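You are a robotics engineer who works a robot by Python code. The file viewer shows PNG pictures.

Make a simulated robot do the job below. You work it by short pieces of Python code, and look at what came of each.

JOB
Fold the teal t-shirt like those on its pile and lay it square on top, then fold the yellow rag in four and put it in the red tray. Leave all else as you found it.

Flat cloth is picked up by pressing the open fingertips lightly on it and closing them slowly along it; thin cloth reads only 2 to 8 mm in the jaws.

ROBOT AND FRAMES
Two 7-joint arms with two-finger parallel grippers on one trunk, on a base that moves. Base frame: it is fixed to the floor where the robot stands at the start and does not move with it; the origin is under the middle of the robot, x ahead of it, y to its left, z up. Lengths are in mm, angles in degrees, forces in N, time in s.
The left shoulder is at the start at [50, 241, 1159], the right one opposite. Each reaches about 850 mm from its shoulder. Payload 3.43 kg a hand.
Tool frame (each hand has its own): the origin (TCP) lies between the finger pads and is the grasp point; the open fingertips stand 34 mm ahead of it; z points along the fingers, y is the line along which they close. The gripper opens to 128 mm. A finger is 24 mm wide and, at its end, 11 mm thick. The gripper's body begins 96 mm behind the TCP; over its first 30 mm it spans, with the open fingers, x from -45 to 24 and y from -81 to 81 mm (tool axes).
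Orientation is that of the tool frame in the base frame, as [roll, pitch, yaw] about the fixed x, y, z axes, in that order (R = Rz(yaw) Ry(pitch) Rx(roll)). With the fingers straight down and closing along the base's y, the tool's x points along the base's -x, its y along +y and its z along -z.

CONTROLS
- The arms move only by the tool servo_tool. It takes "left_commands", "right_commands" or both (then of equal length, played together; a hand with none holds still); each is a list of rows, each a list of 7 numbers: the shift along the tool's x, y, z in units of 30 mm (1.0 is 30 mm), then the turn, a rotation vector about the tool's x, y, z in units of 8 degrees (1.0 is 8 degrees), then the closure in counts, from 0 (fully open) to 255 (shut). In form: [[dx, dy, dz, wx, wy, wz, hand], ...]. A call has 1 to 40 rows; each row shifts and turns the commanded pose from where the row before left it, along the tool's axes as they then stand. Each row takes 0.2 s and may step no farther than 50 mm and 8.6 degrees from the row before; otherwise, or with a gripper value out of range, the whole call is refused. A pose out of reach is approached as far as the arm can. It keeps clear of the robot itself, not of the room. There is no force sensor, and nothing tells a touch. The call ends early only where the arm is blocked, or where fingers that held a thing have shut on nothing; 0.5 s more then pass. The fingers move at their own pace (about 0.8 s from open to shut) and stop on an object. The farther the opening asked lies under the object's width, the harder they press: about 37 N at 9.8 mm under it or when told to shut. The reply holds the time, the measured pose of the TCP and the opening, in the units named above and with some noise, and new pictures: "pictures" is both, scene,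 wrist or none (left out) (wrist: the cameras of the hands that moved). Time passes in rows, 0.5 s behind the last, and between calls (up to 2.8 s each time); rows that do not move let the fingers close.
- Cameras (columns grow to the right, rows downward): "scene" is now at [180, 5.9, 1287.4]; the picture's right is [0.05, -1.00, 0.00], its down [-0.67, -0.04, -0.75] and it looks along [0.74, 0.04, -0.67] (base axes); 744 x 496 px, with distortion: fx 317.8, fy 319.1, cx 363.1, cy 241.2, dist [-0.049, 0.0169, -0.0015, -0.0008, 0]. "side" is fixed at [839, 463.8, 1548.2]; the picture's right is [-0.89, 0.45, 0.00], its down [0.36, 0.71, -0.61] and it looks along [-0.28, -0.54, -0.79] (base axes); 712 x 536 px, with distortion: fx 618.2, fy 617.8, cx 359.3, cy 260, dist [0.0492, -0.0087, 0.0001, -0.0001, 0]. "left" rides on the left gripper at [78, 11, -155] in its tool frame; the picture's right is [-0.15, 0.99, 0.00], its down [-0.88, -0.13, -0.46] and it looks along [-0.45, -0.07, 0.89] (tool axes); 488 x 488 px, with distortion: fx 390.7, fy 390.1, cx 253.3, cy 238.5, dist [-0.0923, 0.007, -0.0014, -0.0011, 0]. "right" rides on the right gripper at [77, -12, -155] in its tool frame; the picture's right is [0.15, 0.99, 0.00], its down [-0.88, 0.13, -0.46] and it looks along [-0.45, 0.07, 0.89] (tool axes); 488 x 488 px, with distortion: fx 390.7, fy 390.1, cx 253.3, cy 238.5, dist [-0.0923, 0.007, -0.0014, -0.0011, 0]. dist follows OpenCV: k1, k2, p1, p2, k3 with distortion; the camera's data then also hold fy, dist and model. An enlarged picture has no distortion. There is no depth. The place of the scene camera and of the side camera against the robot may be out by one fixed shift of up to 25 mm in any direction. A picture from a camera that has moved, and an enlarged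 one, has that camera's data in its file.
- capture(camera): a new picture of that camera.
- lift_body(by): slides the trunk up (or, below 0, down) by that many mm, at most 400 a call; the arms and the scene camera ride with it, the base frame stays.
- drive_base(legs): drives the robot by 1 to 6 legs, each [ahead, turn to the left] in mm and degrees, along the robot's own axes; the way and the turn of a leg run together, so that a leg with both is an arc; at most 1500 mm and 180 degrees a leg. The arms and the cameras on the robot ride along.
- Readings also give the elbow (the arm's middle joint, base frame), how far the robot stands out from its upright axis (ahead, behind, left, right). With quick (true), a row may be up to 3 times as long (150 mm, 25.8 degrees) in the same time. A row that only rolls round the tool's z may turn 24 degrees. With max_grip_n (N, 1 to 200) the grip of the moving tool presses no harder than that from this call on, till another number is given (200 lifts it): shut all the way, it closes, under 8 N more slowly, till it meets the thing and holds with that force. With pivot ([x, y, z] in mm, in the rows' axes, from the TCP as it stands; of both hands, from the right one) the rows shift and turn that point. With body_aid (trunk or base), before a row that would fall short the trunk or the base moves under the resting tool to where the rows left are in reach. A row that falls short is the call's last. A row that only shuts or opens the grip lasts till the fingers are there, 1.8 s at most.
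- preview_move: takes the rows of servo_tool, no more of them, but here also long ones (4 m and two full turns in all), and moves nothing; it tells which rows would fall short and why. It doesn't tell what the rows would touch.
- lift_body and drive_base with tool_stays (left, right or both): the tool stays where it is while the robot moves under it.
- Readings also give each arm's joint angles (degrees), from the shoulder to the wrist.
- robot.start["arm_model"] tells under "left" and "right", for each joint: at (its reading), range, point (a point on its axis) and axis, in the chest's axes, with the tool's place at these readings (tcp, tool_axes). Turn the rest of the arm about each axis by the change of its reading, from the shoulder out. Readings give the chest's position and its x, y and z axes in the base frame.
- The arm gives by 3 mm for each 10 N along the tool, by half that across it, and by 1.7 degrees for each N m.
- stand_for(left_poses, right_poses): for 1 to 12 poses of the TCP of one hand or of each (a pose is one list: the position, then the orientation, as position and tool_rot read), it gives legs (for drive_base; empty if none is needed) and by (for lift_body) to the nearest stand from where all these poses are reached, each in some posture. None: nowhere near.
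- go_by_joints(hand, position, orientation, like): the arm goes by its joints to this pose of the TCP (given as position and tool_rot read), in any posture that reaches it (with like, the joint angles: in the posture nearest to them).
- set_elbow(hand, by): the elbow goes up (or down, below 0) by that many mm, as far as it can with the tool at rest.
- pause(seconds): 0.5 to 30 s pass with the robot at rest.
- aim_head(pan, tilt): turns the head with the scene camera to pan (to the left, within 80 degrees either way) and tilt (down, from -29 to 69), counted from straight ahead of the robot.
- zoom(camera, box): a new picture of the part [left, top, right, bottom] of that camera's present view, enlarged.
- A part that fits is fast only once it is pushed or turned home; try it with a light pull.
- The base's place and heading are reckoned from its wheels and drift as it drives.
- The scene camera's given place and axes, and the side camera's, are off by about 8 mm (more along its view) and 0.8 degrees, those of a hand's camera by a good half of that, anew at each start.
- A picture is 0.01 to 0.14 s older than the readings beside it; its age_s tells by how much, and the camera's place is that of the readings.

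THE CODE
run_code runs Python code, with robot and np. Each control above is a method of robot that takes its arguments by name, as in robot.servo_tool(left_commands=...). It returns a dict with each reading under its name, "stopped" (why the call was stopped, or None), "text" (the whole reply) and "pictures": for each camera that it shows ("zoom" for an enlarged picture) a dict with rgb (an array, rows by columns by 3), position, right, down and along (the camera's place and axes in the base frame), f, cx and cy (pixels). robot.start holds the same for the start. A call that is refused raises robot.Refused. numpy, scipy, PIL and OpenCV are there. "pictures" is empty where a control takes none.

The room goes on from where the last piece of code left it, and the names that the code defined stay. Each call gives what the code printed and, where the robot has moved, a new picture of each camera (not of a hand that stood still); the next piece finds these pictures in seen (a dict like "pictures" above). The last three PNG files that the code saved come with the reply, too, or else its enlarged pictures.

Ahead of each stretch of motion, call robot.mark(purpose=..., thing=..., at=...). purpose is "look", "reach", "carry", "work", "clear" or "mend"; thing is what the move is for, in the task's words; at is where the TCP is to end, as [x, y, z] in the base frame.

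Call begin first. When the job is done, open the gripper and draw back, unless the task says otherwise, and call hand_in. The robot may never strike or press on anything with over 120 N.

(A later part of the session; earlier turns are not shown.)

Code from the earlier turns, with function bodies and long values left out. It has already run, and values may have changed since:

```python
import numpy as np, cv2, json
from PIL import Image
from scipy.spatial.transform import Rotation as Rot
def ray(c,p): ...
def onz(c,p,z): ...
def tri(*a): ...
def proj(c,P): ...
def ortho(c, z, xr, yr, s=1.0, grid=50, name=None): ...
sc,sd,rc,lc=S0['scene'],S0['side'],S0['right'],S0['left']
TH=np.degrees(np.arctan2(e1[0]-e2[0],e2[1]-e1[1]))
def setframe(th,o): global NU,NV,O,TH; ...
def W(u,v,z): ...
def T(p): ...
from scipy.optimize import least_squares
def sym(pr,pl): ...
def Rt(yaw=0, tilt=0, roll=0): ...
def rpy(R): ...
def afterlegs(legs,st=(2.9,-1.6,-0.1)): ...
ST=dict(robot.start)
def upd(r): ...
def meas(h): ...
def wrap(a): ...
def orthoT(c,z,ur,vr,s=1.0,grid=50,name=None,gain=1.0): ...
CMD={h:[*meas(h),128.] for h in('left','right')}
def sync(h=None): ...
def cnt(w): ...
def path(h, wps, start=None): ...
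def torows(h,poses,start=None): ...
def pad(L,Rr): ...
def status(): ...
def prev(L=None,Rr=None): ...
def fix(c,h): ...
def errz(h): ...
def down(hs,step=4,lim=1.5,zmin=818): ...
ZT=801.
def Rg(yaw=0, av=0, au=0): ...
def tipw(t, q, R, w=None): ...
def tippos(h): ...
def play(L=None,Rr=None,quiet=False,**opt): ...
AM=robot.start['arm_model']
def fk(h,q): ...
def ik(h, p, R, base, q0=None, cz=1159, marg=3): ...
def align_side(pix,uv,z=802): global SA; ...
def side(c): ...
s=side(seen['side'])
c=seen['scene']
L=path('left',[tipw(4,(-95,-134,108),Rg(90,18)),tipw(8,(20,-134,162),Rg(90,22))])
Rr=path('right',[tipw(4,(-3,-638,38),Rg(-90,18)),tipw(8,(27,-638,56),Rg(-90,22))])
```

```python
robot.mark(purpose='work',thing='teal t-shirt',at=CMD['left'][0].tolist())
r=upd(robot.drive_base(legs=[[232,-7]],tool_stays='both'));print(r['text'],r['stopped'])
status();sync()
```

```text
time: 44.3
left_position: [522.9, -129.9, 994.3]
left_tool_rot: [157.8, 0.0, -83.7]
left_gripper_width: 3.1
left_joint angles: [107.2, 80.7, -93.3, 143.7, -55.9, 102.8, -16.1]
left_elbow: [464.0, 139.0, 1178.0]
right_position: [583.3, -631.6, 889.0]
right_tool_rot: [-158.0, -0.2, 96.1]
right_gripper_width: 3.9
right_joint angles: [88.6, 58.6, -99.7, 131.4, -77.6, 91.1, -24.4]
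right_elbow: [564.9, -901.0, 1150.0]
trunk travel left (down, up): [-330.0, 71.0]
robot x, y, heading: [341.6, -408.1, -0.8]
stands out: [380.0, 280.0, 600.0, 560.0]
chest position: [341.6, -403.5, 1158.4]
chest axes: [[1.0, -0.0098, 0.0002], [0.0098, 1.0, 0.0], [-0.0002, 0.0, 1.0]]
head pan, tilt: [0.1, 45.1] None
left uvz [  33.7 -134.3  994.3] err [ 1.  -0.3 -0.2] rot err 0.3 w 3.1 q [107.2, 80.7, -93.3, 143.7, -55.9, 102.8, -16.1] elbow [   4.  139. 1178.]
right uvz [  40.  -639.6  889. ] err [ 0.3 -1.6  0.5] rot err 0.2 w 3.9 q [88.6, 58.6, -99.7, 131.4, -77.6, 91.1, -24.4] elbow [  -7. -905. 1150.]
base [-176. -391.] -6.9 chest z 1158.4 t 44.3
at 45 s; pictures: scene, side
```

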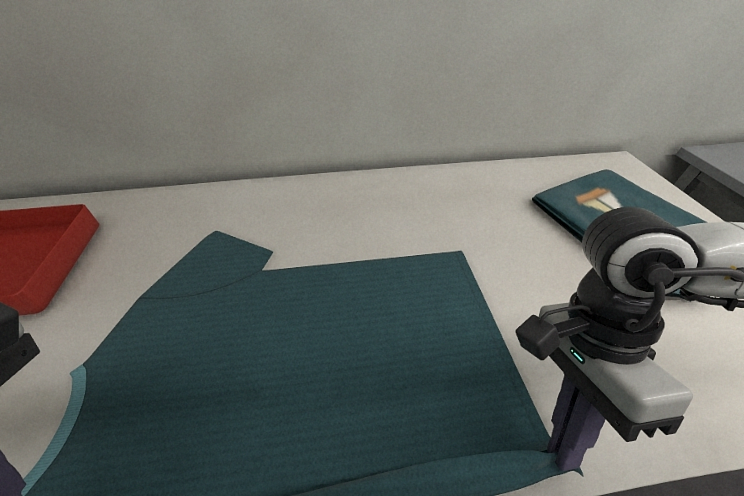

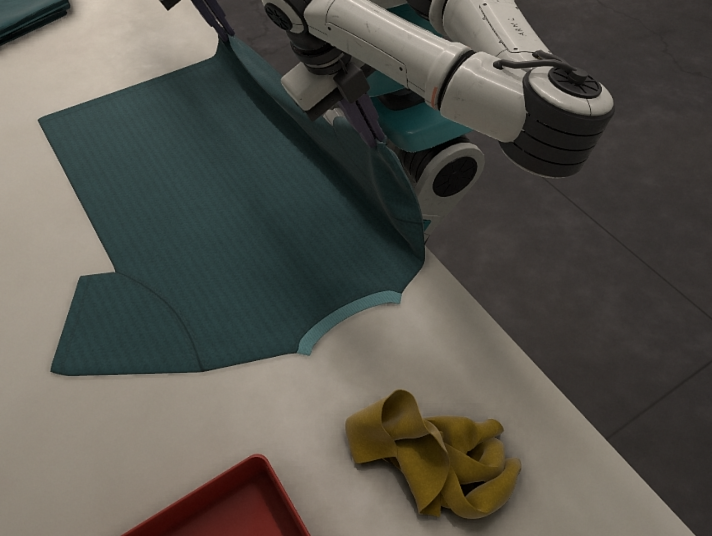

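```python
CMD['left'][1]=meas('left')[1]
L=path('left',[tipw(3,(120,-134,122),Rg(90,35)),tipw(6,(177,-134,32),Rg(90,45))]);Rr=path('right',[tipw(3,(56,-639,45),Rg(-90,35)),tipw(6,(67,-639,24),Rg(-90,47))])
prev(L,Rr)
robot.mark(purpose='work',thing='teal t-shirt',at=L[-1][0].tolist())
r=play(L,Rr)
_=orthoT(side(robot.capture(camera='side')['pictures']['side']),805,(-100,600),(-750,150),s=1,name='o1.png',gain=1.6)
```

```text
left_commands 6 max step 48.1 4.3
right_commands 6 max step 16.5 4.3
every row is in reach
left uvz [ 200.7 -133.5  856.5] err [-0.4  0.5 -0.5] rot err 0.1 w 3.1 q [83.5, 48.5, -105.0, 82.6, -62.8, 104.3, -49.8] elbow [ 144.   39. 1128.]
right uvz [  91.9 -639.1  848.2] err [ 0.  -0.1  0. ] rot err 0.4 w 3.9 q [79.7, 40.0, -102.9, 94.4, -64.9, 102.9, -41.8] elbow [  68. -844. 1109.]
base [-176. -391.] -6.9 chest z 1158.4 t 46.6
tips [ 176.7 -133.5   31.4] [  67.1 -639.2   23.9]
at 47 s; pictures: scene, right, left, side, o1.png
```

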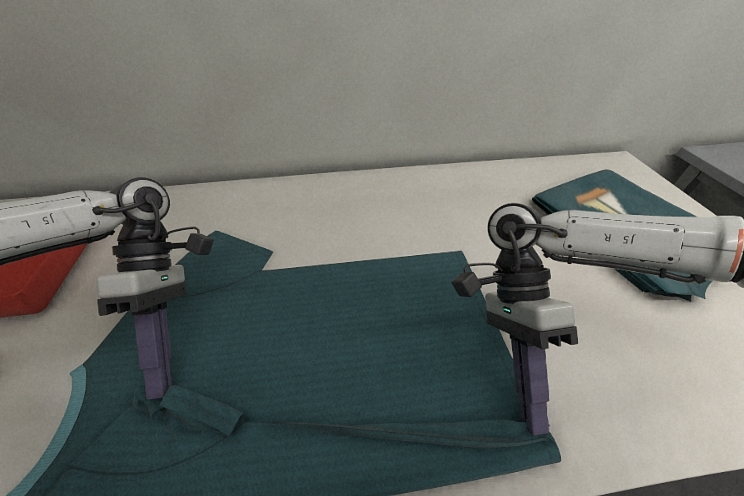

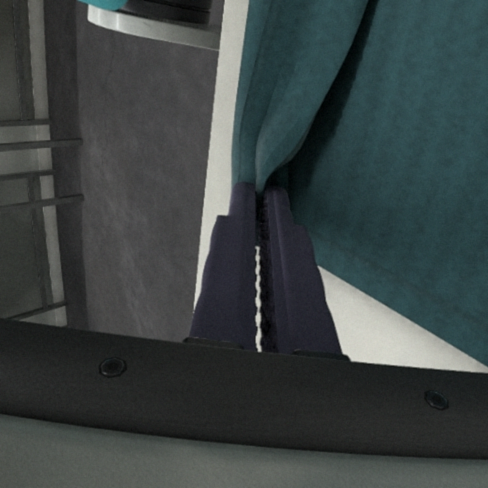

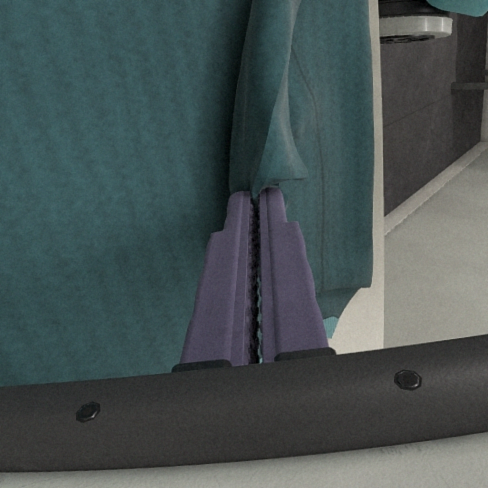

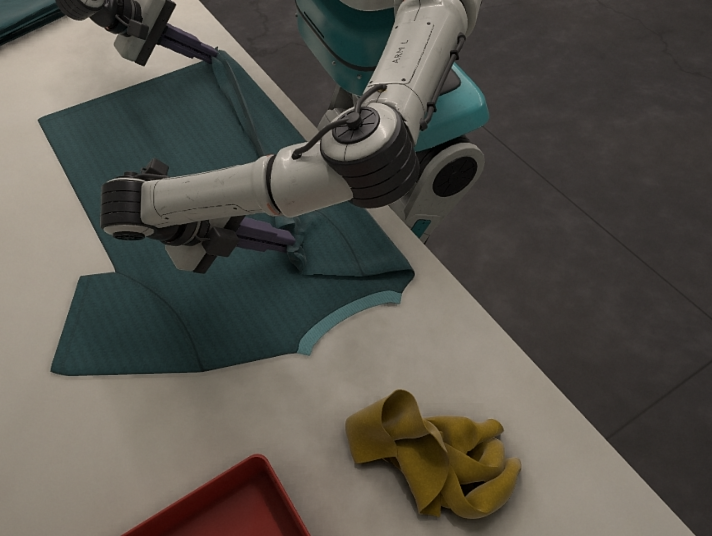

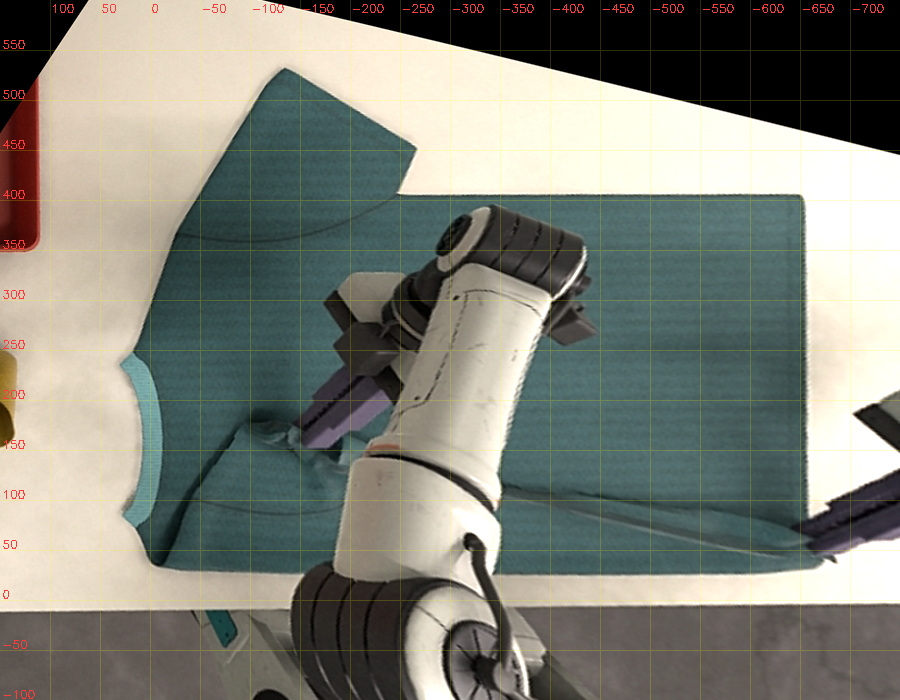

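```python
L=path('left',[tipw(2,(167,-134,20),Rg(90,45)),tipw(4,(170,-134,20),Rg(90,45),22),tipw(7,(215,-134,20),Rg(90,35),22),tipw(10,(275,-134,45),Rg(90,20),30)])
Rr=path('right',[tipw(2,(60,-639,19),Rg(-90,47)),tipw(4,(63,-639,19),Rg(-90,47),22),tipw(7,(108,-639,20),Rg(-90,35),22),tipw(10,(168,-639,45),Rg(-90,20),30)])
prev(L,Rr)
robot.mark(purpose='clear',thing='teal t-shirt',at=L[-1][0].tolist())
r=play(L,Rr)
```

```text
left_commands 10 max step 25.6 5.0
right_commands 10 max step 25.5 5.0
every row is in reach
left uvz [ 286.7 -134.4  877.7] err [ 0.  -0.4 -0.2] rot err 0.2 w 30.2 q [91.6, 51.1, -102.8, 87.3, -75.1, 93.4, -48.2] elbow [ 137.   50. 1159.]
right uvz [ 180.  -638.8  877.8] err [ 0.4  0.2 -0.1] rot err 0.3 w 29.8 q [88.5, 43.2, -98.5, 100.8, -77.3, 93.7, -39.8] elbow [  61. -856. 1148.]
base [-176. -391.] -6.9 chest z 1157.7 t 49.8
tips [ 275.  -134.3   44.8] [ 168.3 -638.8   44.9]
at 50 s; pictures: scene, right, left, side
```

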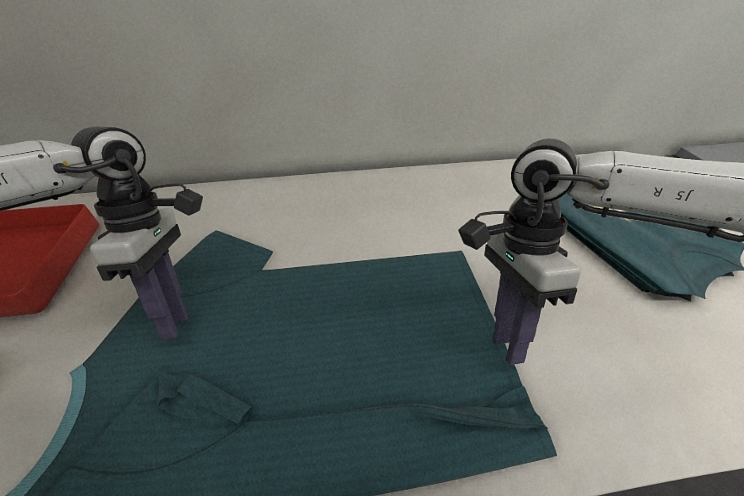

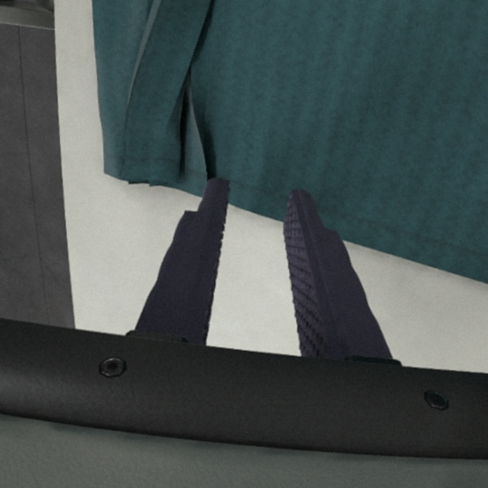

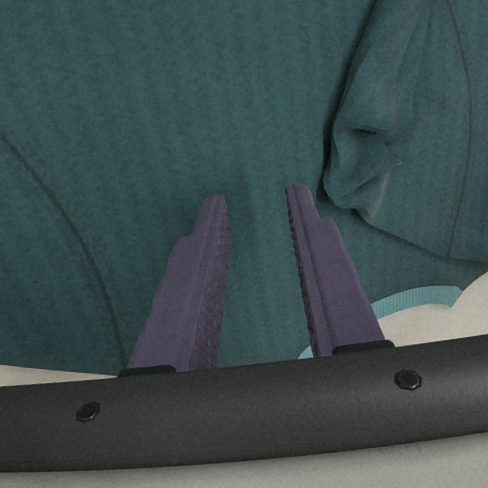

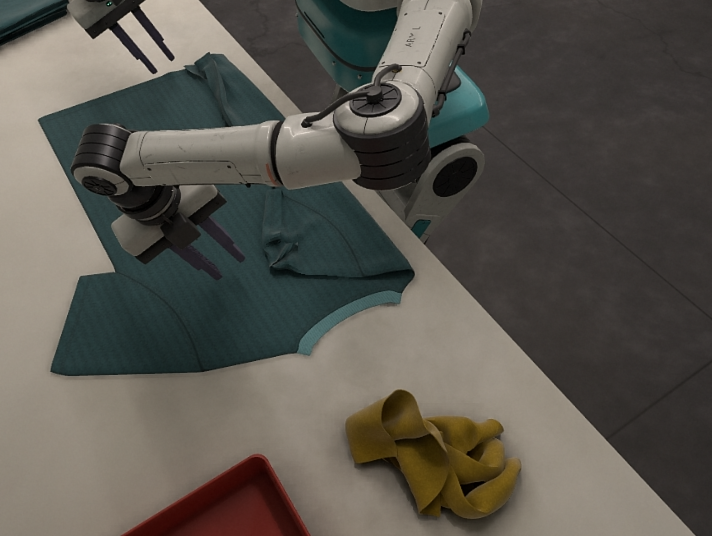

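```python
def zoom(cam,box,name=None,gain=1.7):
    z=robot.zoom(camera=cam,box=[int(b) for b in box])['pictures']['zoom']
    if name:Image.fromarray(np.clip(z['rgb']*float(gain),0,255).astype(np.uint8)).save(name)
    return z
a=zoom('scene',[390,365,580,492]);b=zoom('scene',[110,350,300,477])
c=zoom('side',[170,35,290,125]);d=zoom('side',[235,175,395,295])
g=lambda z:cv2.resize(np.clip(z['rgb']*1.9,0,255).astype(np.uint8),(712,500))
Image.fromarray(np.vstack([np.hstack([g(b),g(a)]),np.hstack([g(d),g(c)])])).save('z1.png')
Image.fromarray(np.hstack([orthoT(b,806,(0,280),(-330,0),s=0.5,grid=20,gain=1.9),orthoT(a,806,(0,280),(-700,-370),s=0.5,grid=20,gain=1.9)])).save('o1.png')
Image.fromarray(np.hstack([orthoT(fix(seen['left'],'left'),806,(0,280),(-330,0),s=0.5,grid=20,gain=1.5),orthoT(fix(seen['right'],'right'),806,(0,280),(-700,-370),s=0.5,grid=20,gain=1.5)])).save('o2.png')
```

```text
at 50 s; pictures: z1.png, o1.png, o2.png
```

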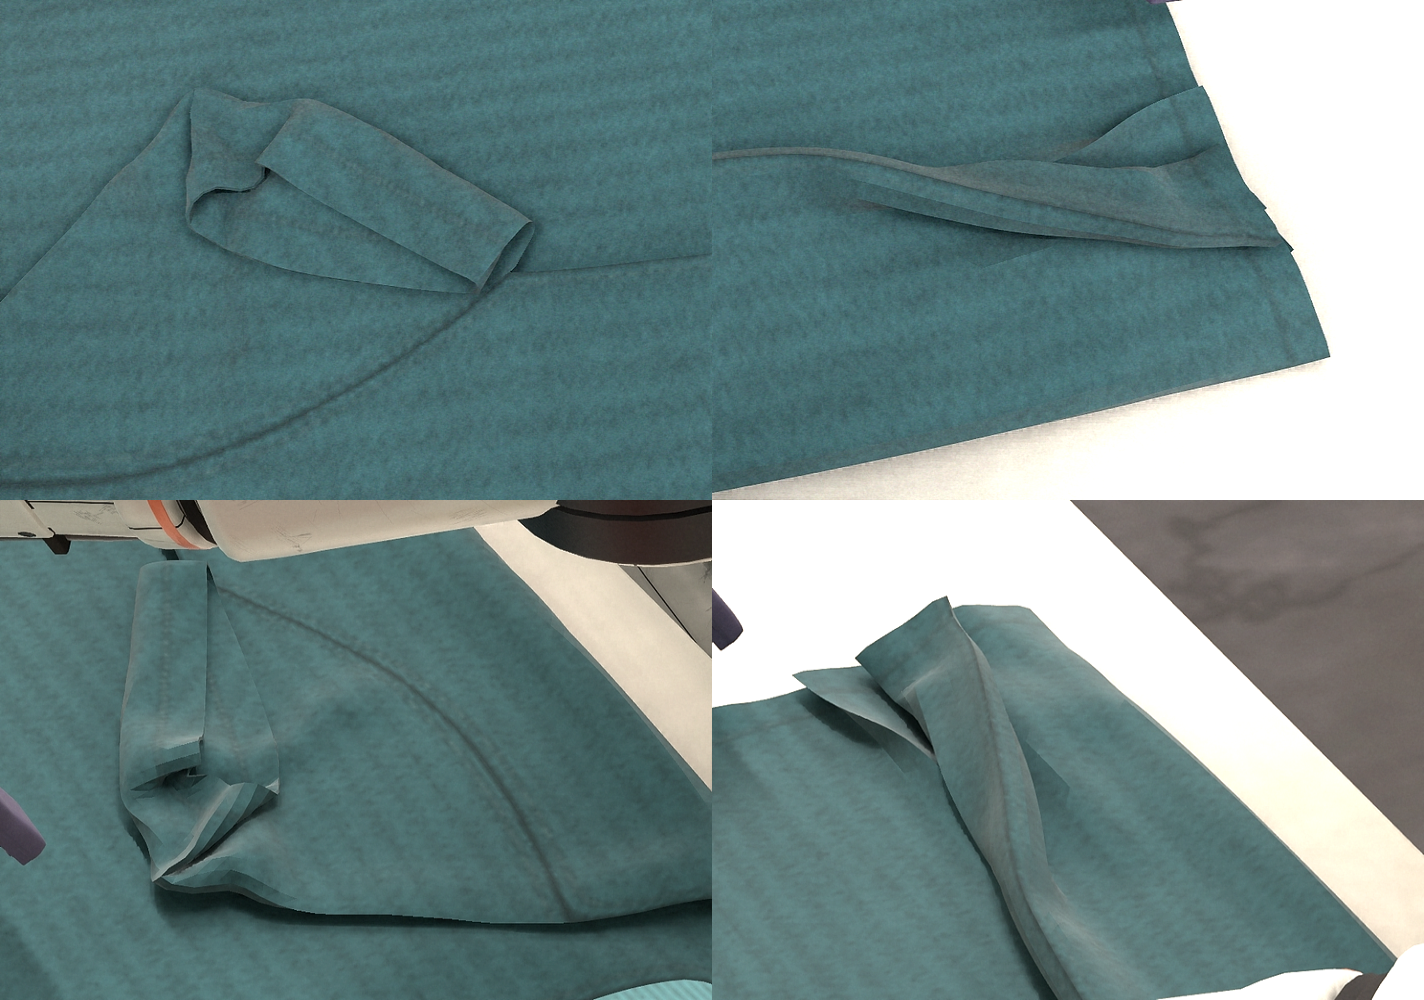

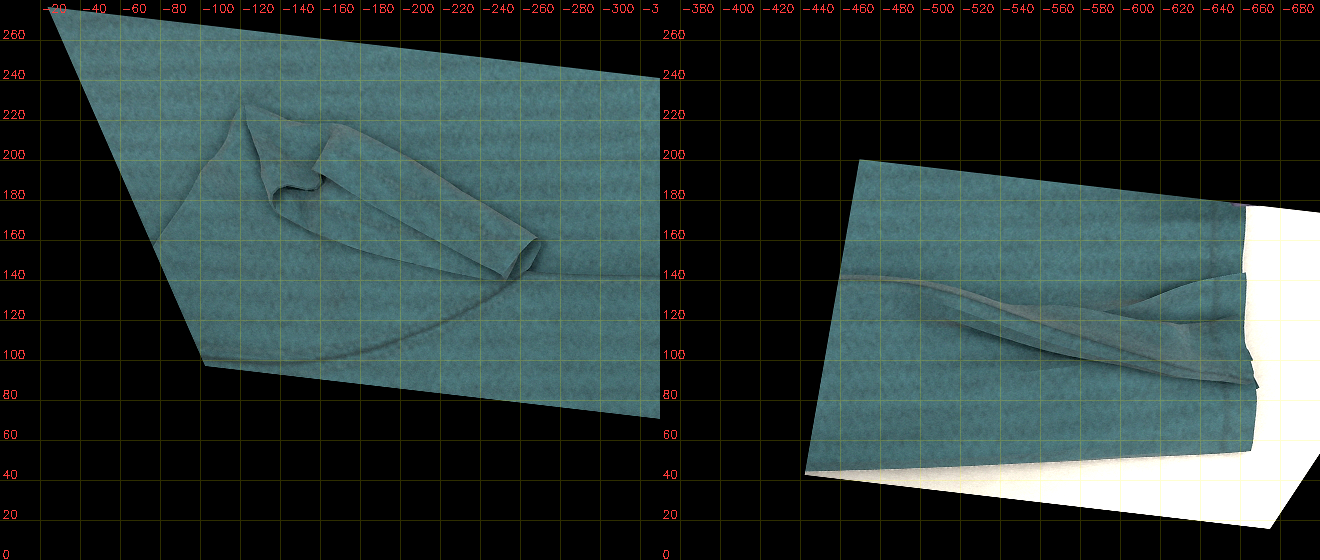

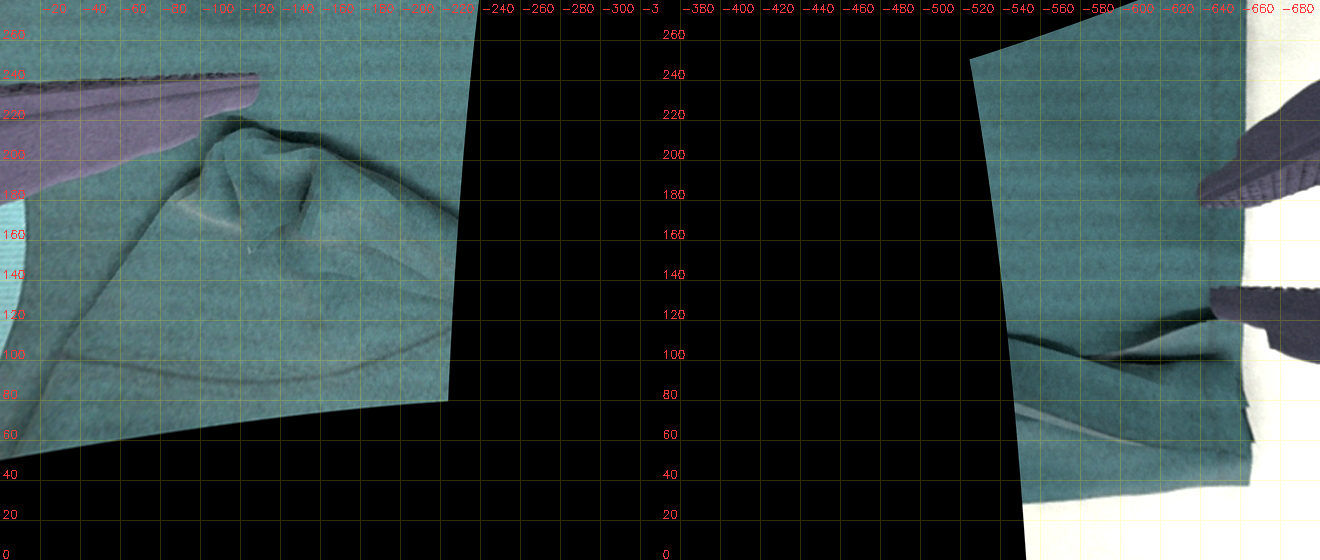

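```python
def sz(z,p): return (p[0]*z['rgb'].shape[1]/712,p[1]*z['rgb'].shape[0]/500)
for n,(z1,p1,z2,p2) in dict(hemtail=(a,(568,243),c,(235,96)),hemapex=(a,(502,152),c,(143,158)),hemlow=(a,(491,86),c,(81,174)),hemfold=(a,(617,357),c,(318,108)),slvtail=(b,(189,215),d,(278,290)),slvapex=(b,(193,90),d,(155,378)),cuff=(b,(258,162),d,(203,238)),cuffend=(b,(477,289),d,(207,66))).items():
    P,e=tri((z1,sz(z1,p1)),(side(z2),sz(z2,p2)));print(n,T(P).round(),e)
```

```text
hemtail [  77. -644.  834.] [8.5, 8.5]
hemapex [ 111. -642.  822.] [6.8, 6.8]
hemlow [ 132. -648.  821.] [8.5, 8.5]
hemfold [  46. -655.  811.] [9.2, 9.2]
slvtail [ 166. -139.  818.] [8.4, 8.4]
slvapex [ 217. -126.  817.] [5.2, 5.2]
cuff [ 179. -166.  829.] [7.6, 7.6]
cuffend [ 131. -252.  818.] [6.9, 6.9]
at 50 s; pictures: none, as the robot has not moved
```

```python
def dbl(q):return q
Ra=Rg(165,0)
L=path('left',[tipw(5,(190,-150,55),Rg(128,10),50),tipw(10,(122,-156,24),Ra,62),tipw(12,(126,-157,6.5),Ra),tipw(20,(272,-181,5.5),Ra),tipw(22,(300,-180,35),Rg(150,0),50)])
Rr=path('right',[tipw(5,(85,-643,58),Rg(-90,18),14),tipw(10,(28,-645,26),Rg(-90,15),8),tipw(12,(38,-645,12),Rg(-90,12)),tipw(14,(65,-645,7),Rg(-90,8)),tipw(20,(165,-645,5.5),Rg(-90,0)),tipw(22,(200,-645,35),Rg(-90,0),20)])
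prev(L,Rr)
```

```text
left_commands 22 max step 24.3 7.8
right_commands 22 max step 26.2 2.0
every row is in reach
at 50 s; pictures: scene, side
```

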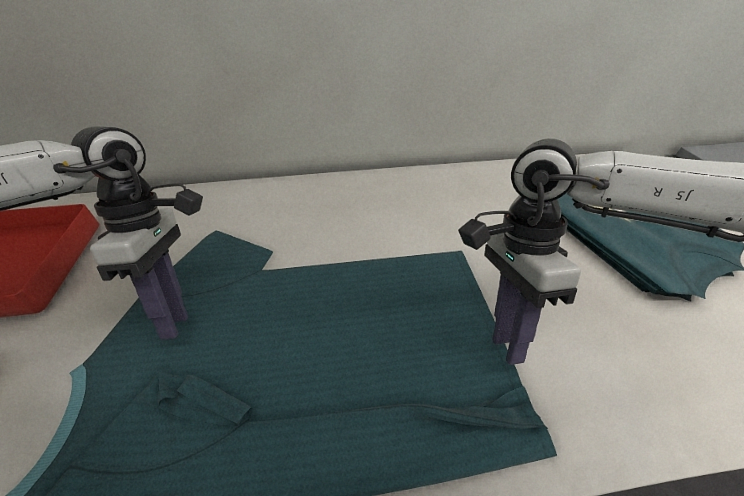

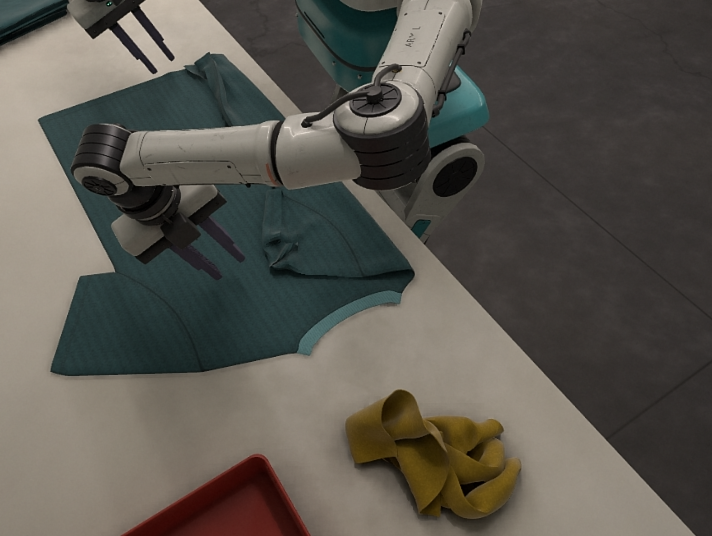

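```python
robot.mark(purpose='work',thing='teal t-shirt',at=L[19][0].tolist())
r=play(L[:17],Rr[:17])
a=zoom('scene',[390,365,580,492]);b=zoom('scene',[110,350,300,477])
c=zoom('side',[150,35,290,140]);d=zoom('side',[235,175,395,295])
Image.fromarray(np.vstack([np.hstack([g(b),g(a)]),np.hstack([g(d),g(c)])])).save('z1.png')
```

```text
left uvz [ 209.9 -173.9  840.7] err [-0.   0.1  0.1] rot err 0.2 w 62.1 q [91.4, 62.2, -108.6, 124.5, -99.3, 75.4, 55.1] elbow [  93.   92. 1156.]
right uvz [ 115.  -644.7  841. ] err [0.  0.3 0.2] rot err 0.1 w 3.1 q [84.2, 58.4, -101.5, 129.3, -99.1, 80.9, -24.9] elbow [  -7. -905. 1136.]
base [-176. -391.] -6.9 chest z 1158.1 t 54.0
tips [ 209.8 -173.8    5.7] [ 112.6 -644.7    6.1]
at 54 s; pictures: scene, right, left, side, z1.png
```

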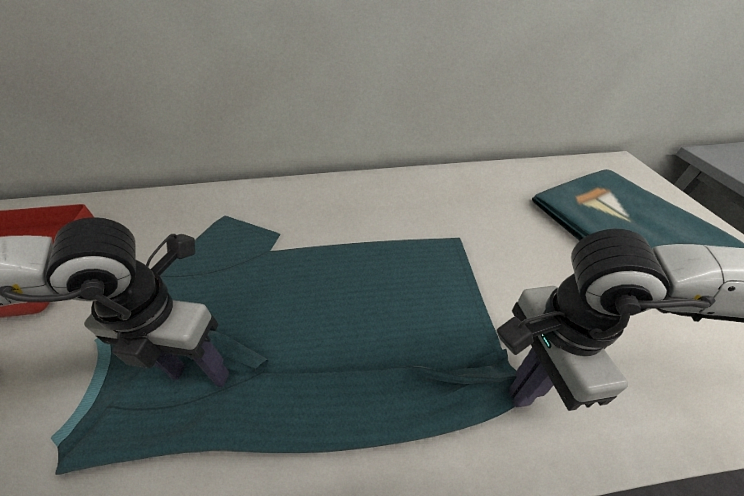

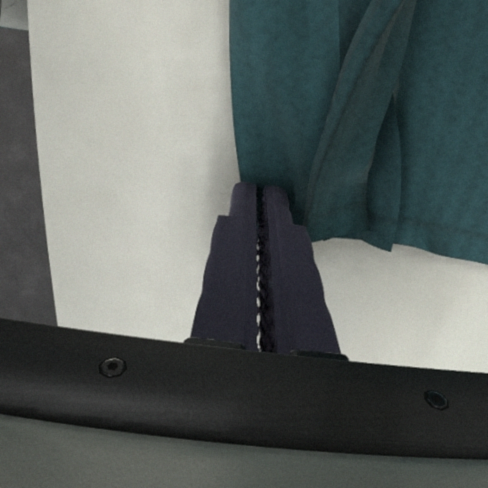

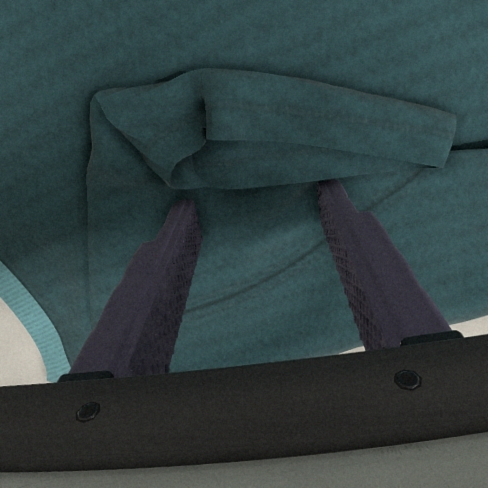

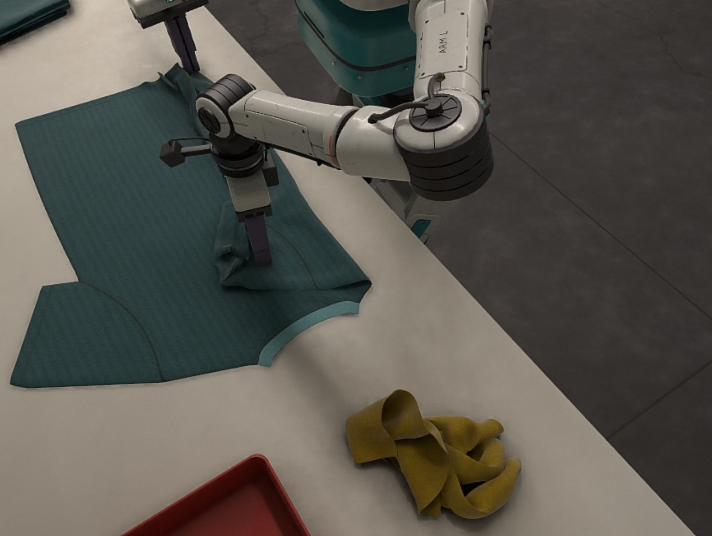

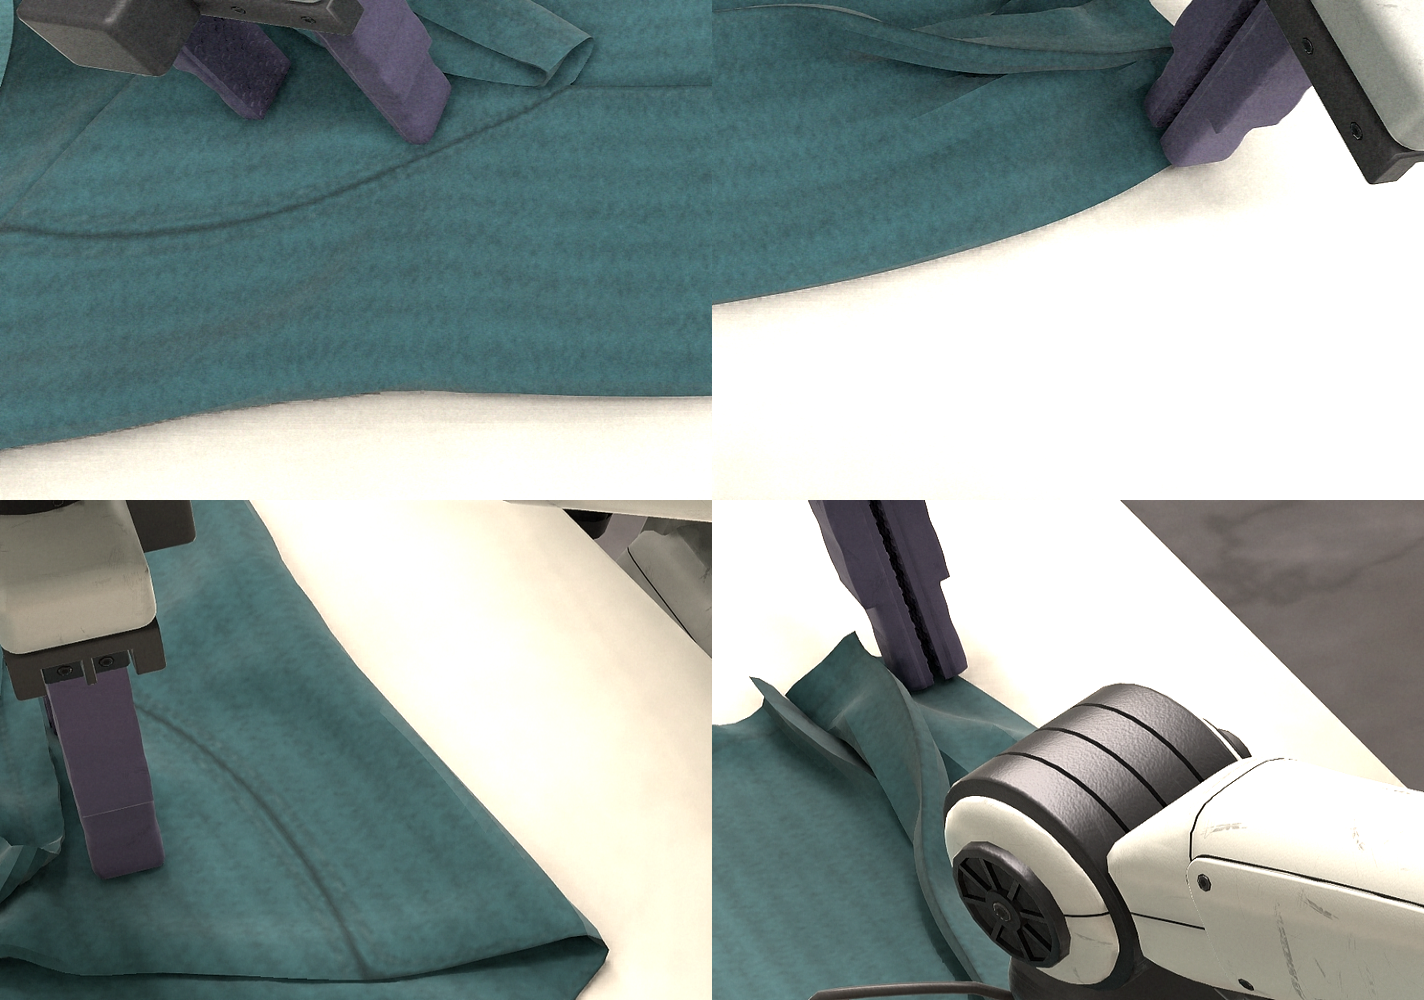

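```python
def scn(c):
    c=dict(c);h=np.radians(ST['robot x, y, heading'][2]);c['position']=np.array(c['position'])+SOFF[0]*np.array([np.cos(h),np.sin(h),0])+SOFF[1]*np.array([-np.sin(h),np.cos(h),0])+np.array([0,0,SOFF[2]]);return c
SOFF=np.array([-13,5,0.])
def views(ur=(-60,640),vr=(-760,140),z=805,s=1.25,name='o1.png'):
    A=orthoT(side(robot.capture(camera='side')['pictures']['side']),z,ur,vr,s=s,gain=1.6)
    B=orthoT(scn(robot.capture(camera='scene')['pictures']['scene']),z,ur,vr,s=s,gain=1.4)
    Image.fromarray(np.hstack([A,B])).save(name)
views()
```

```text
at 54 s; pictures: o1.png
```

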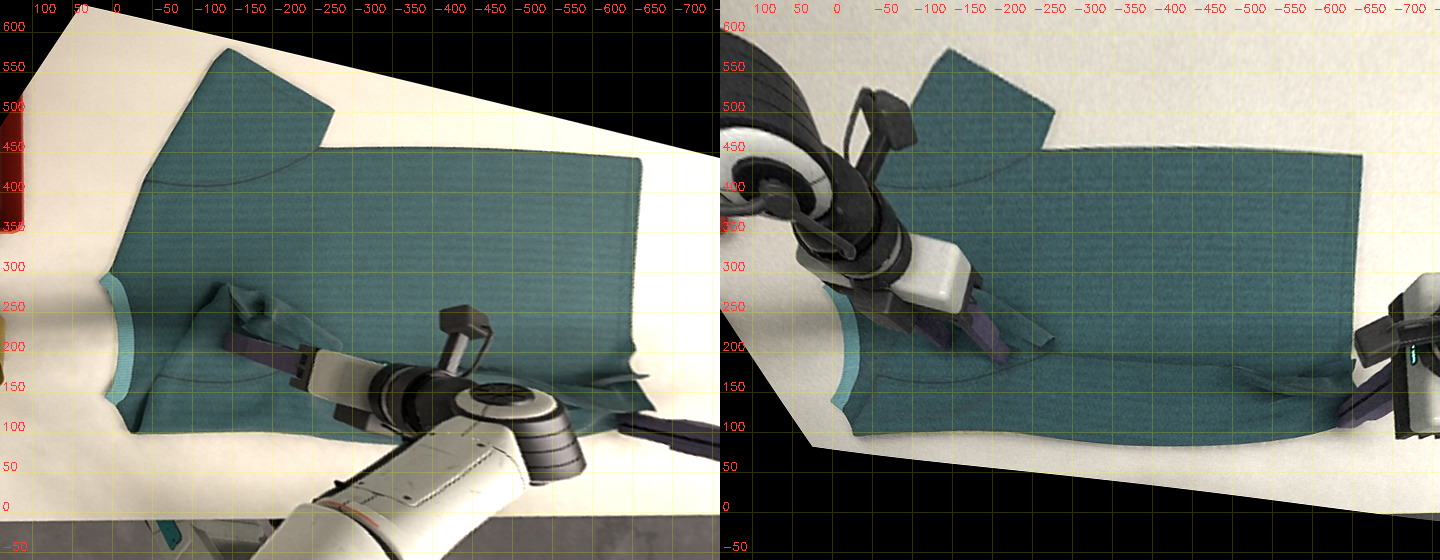

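```python
L=path('left',[tipw(1,(206,-173,5),Ra),tipw(6,(130,-160,5),Ra)])
Rr=path('right',[tipw(1,(110,-645,4.5),Rg(-90,4)),tipw(6,(40,-647,4.5),Rg(-90,8))])
prev(L,Rr)
robot.mark(purpose='mend',thing='teal t-shirt',at=L[-1][0].tolist())
r=play(L,Rr)
views()
```

```text
left_commands 6 max step 21.5 0.0
right_commands 6 max step 19.1 0.8
every row is in reach
left uvz [ 130.1 -159.8  839.8] err [ 0.1  0.2 -0.2] rot err 0.1 w 62.1 q [88.9, 71.9, -110.2, 140.8, -107.0, 77.0, 62.6] elbow [  49.  120. 1149.]
right uvz [  44.2 -647.7  839.7] err [-0.5 -0.7  0.5] rot err 0.4 w 8.2 q [83.3, 64.6, -104.5, 140.1, -100.4, 81.7, -20.3] elbow [ -39. -919. 1135.]
base [-176. -391.] -6.9 chest z 1158.0 t 55.8
tips [ 130.1 -159.8    4.8] [  39.6 -647.5    5. ]
at 56 s; pictures: scene, right, left, side, o1.png
```

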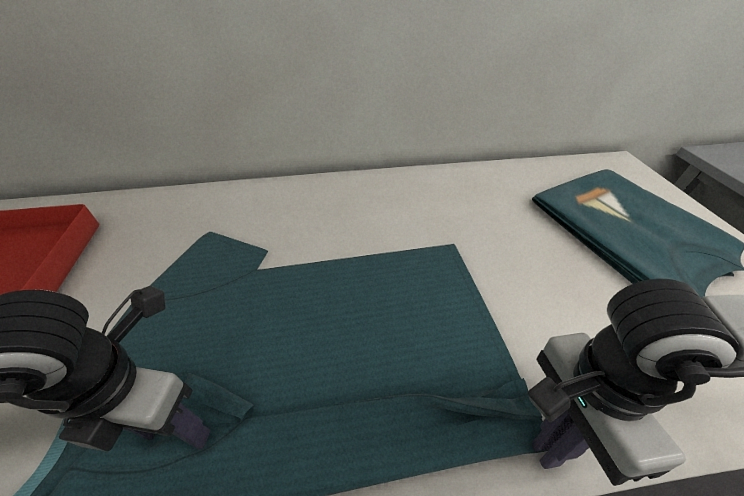

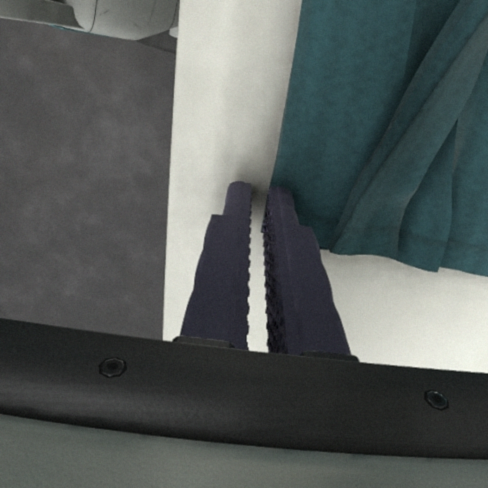

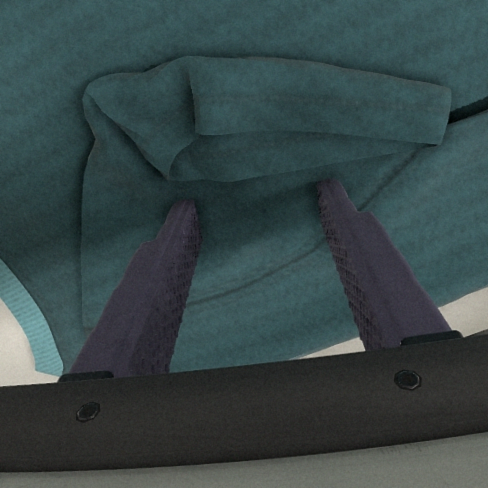

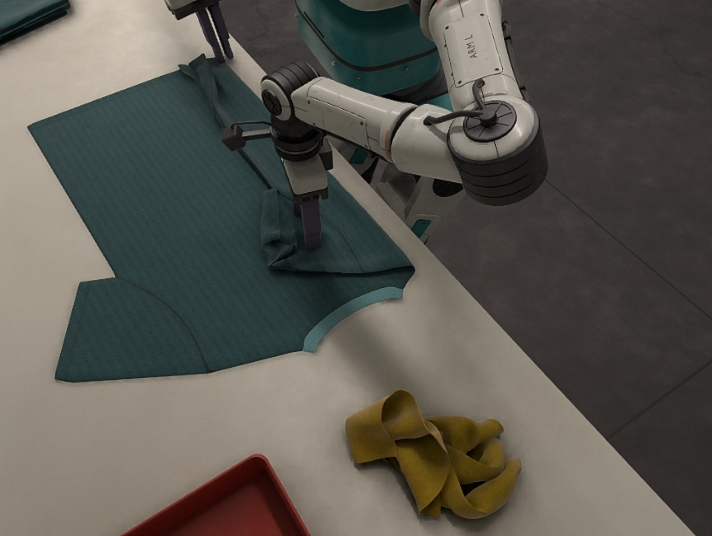

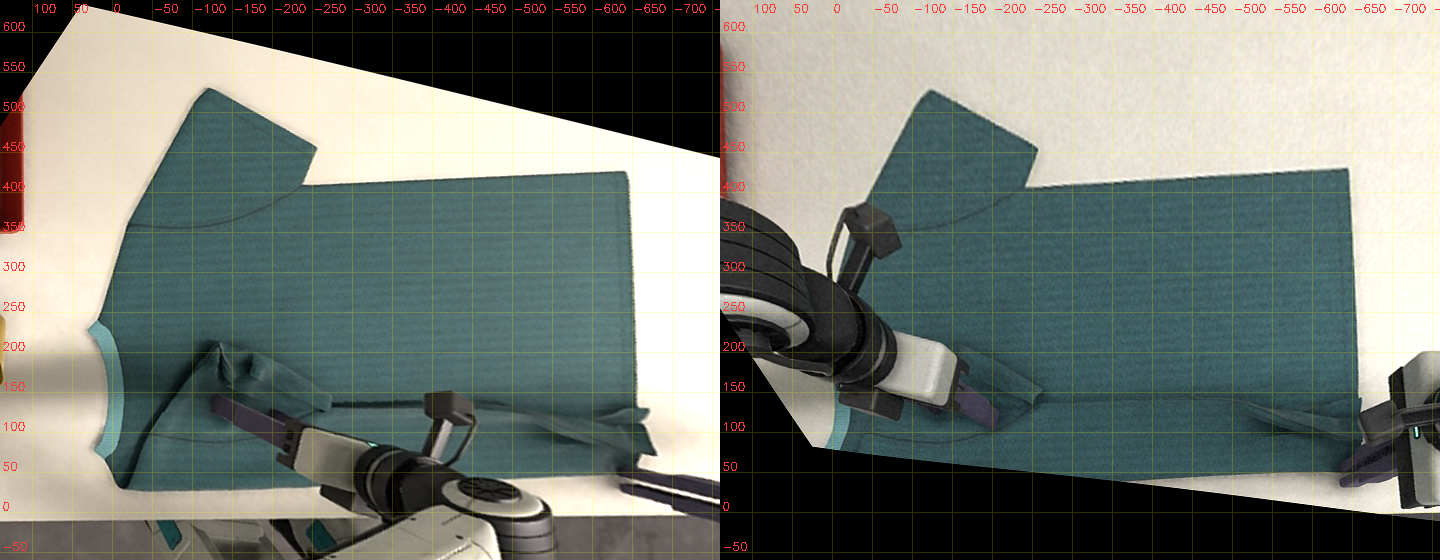

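```python
L=path('left',[tipw(2,(131,-160,12.5),Ra),tipw(7,(200,-166,12),Ra)])
Rr=path('right',[tipw(2,(42,-640,16),Rg(-90,8)),tipw(7,(112,-638,14),Rg(-90,0))])
robot.mark(purpose='mend',thing='teal t-shirt',at=L[-1][0].tolist())
r=play(L,Rr)
views()
```

```text
left uvz [ 200.3 -165.8  846.7] err [ 0.3  0.2 -0.3] rot err 0.2 w 62.1 q [89.8, 65.1, -106.1, 126.9, -99.9, 77.2, 54.6] elbow [  81.  101. 1153.]
right uvz [ 112.6 -637.7  849.1] err [0.6 0.3 0.1] rot err 0.1 w 8.2 q [85.6, 59.0, -102.3, 133.6, -102.7, 80.0, -20.7] elbow [ -10. -907. 1142.]
base [-176. -391.] -6.9 chest z 1159.4 t 57.8
tips [ 200.2 -165.8   11.7] [ 112.5 -637.7   14.1]
at 58 s; pictures: scene, right, left, side, o1.png
```

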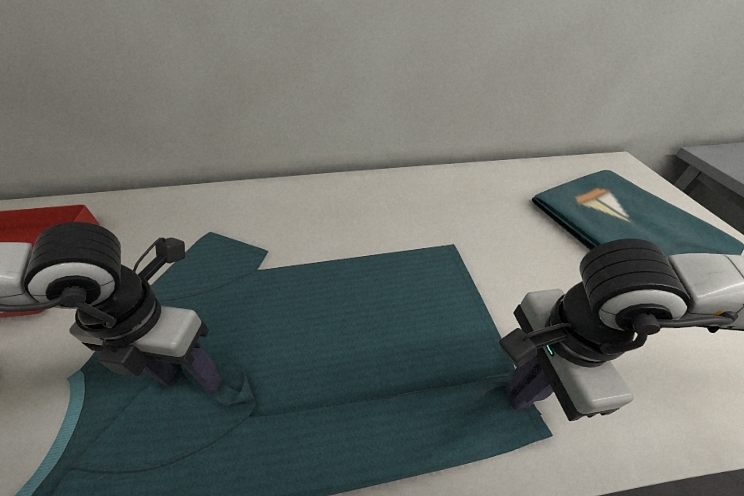

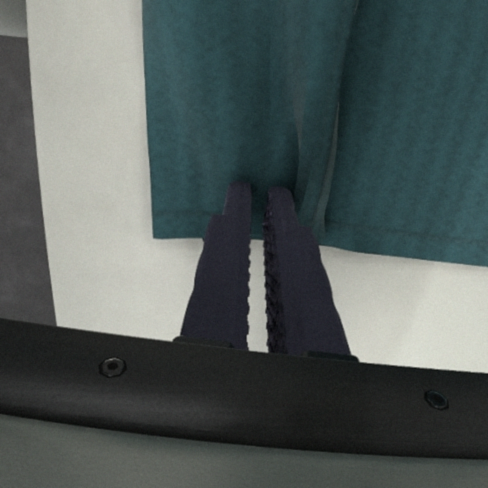

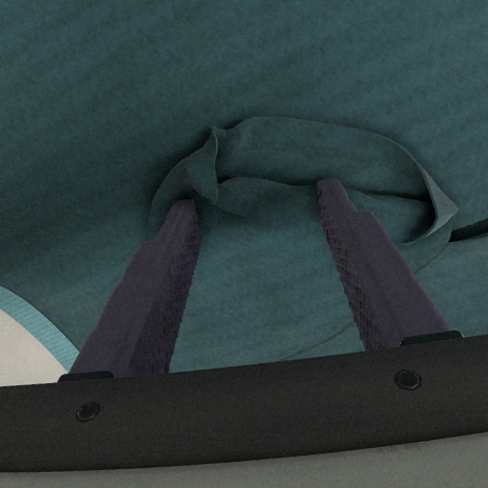

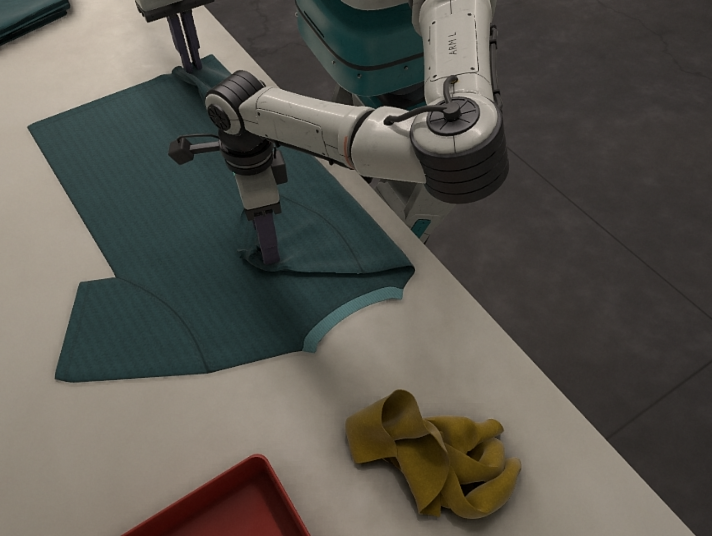

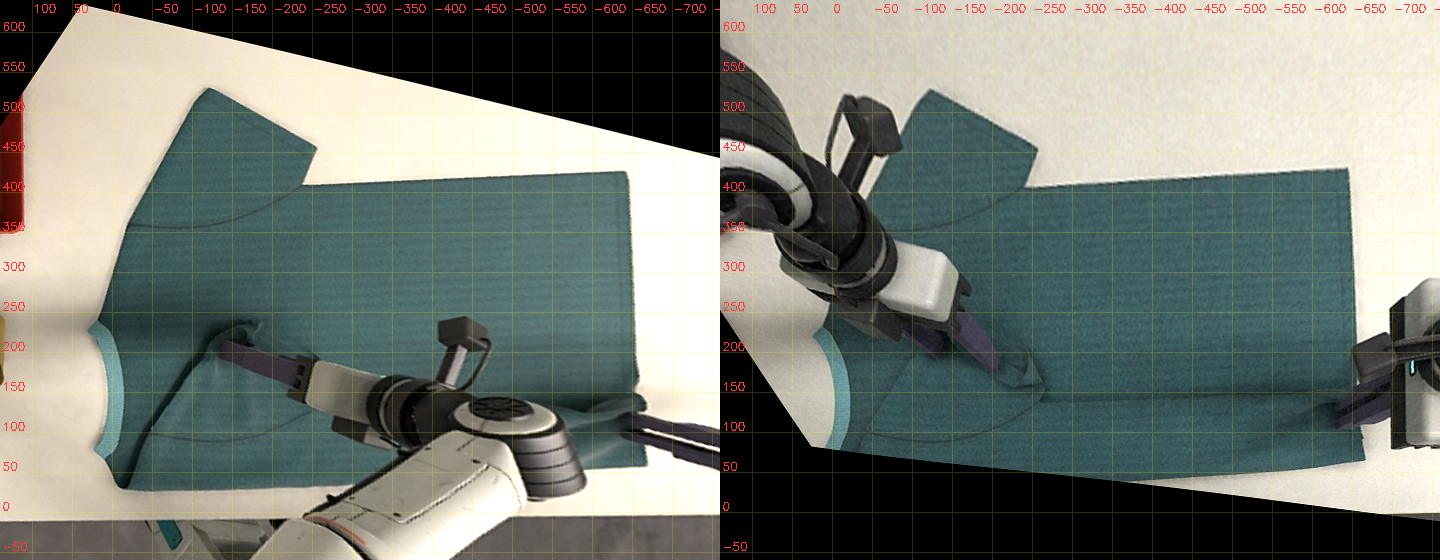

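```python
L=path('left',[tipw(6,(275,-176,11.5),Ra),tipw(10,(335,-160,45),Rg(137,0),50)])
Rr=path('right',[tipw(5,(160,-636,16),Rg(-90,0)),tipw(10,(270,-625,50),Rg(-90,0),34)])
robot.mark(purpose='mend',thing='teal t-shirt',at=L[-1][0].tolist())
r=play(L,Rr)
views()
a=zoom('scene',[390,345,580,472]);b=zoom('scene',[110,330,300,457])
Image.fromarray(np.hstack([g(b),g(a)])).save('z1.png')
```

```text
left uvz [ 334.8 -159.9  879.7] err [-0.2  0.1 -0.3] rot err 0.3 w 50.2 q [93.1, 52.6, -102.0, 96.6, -89.0, 80.3, 7.2] elbow [ 132.   56. 1166.]
right uvz [ 270.  -624.2  885.5] err [0.  0.8 0.5] rot err 0.1 w 34.6 q [89.7, 40.6, -96.4, 99.1, -91.1, 83.6, -38.1] elbow [  71. -846. 1156.]
base [-176. -391.] -6.9 chest z 1159.0 t 60.7
tips [ 334.7 -159.9   44.7] [ 269.9 -624.2   50.5]
at 61 s; pictures: scene, right, left, side, o1.png, z1.png
```

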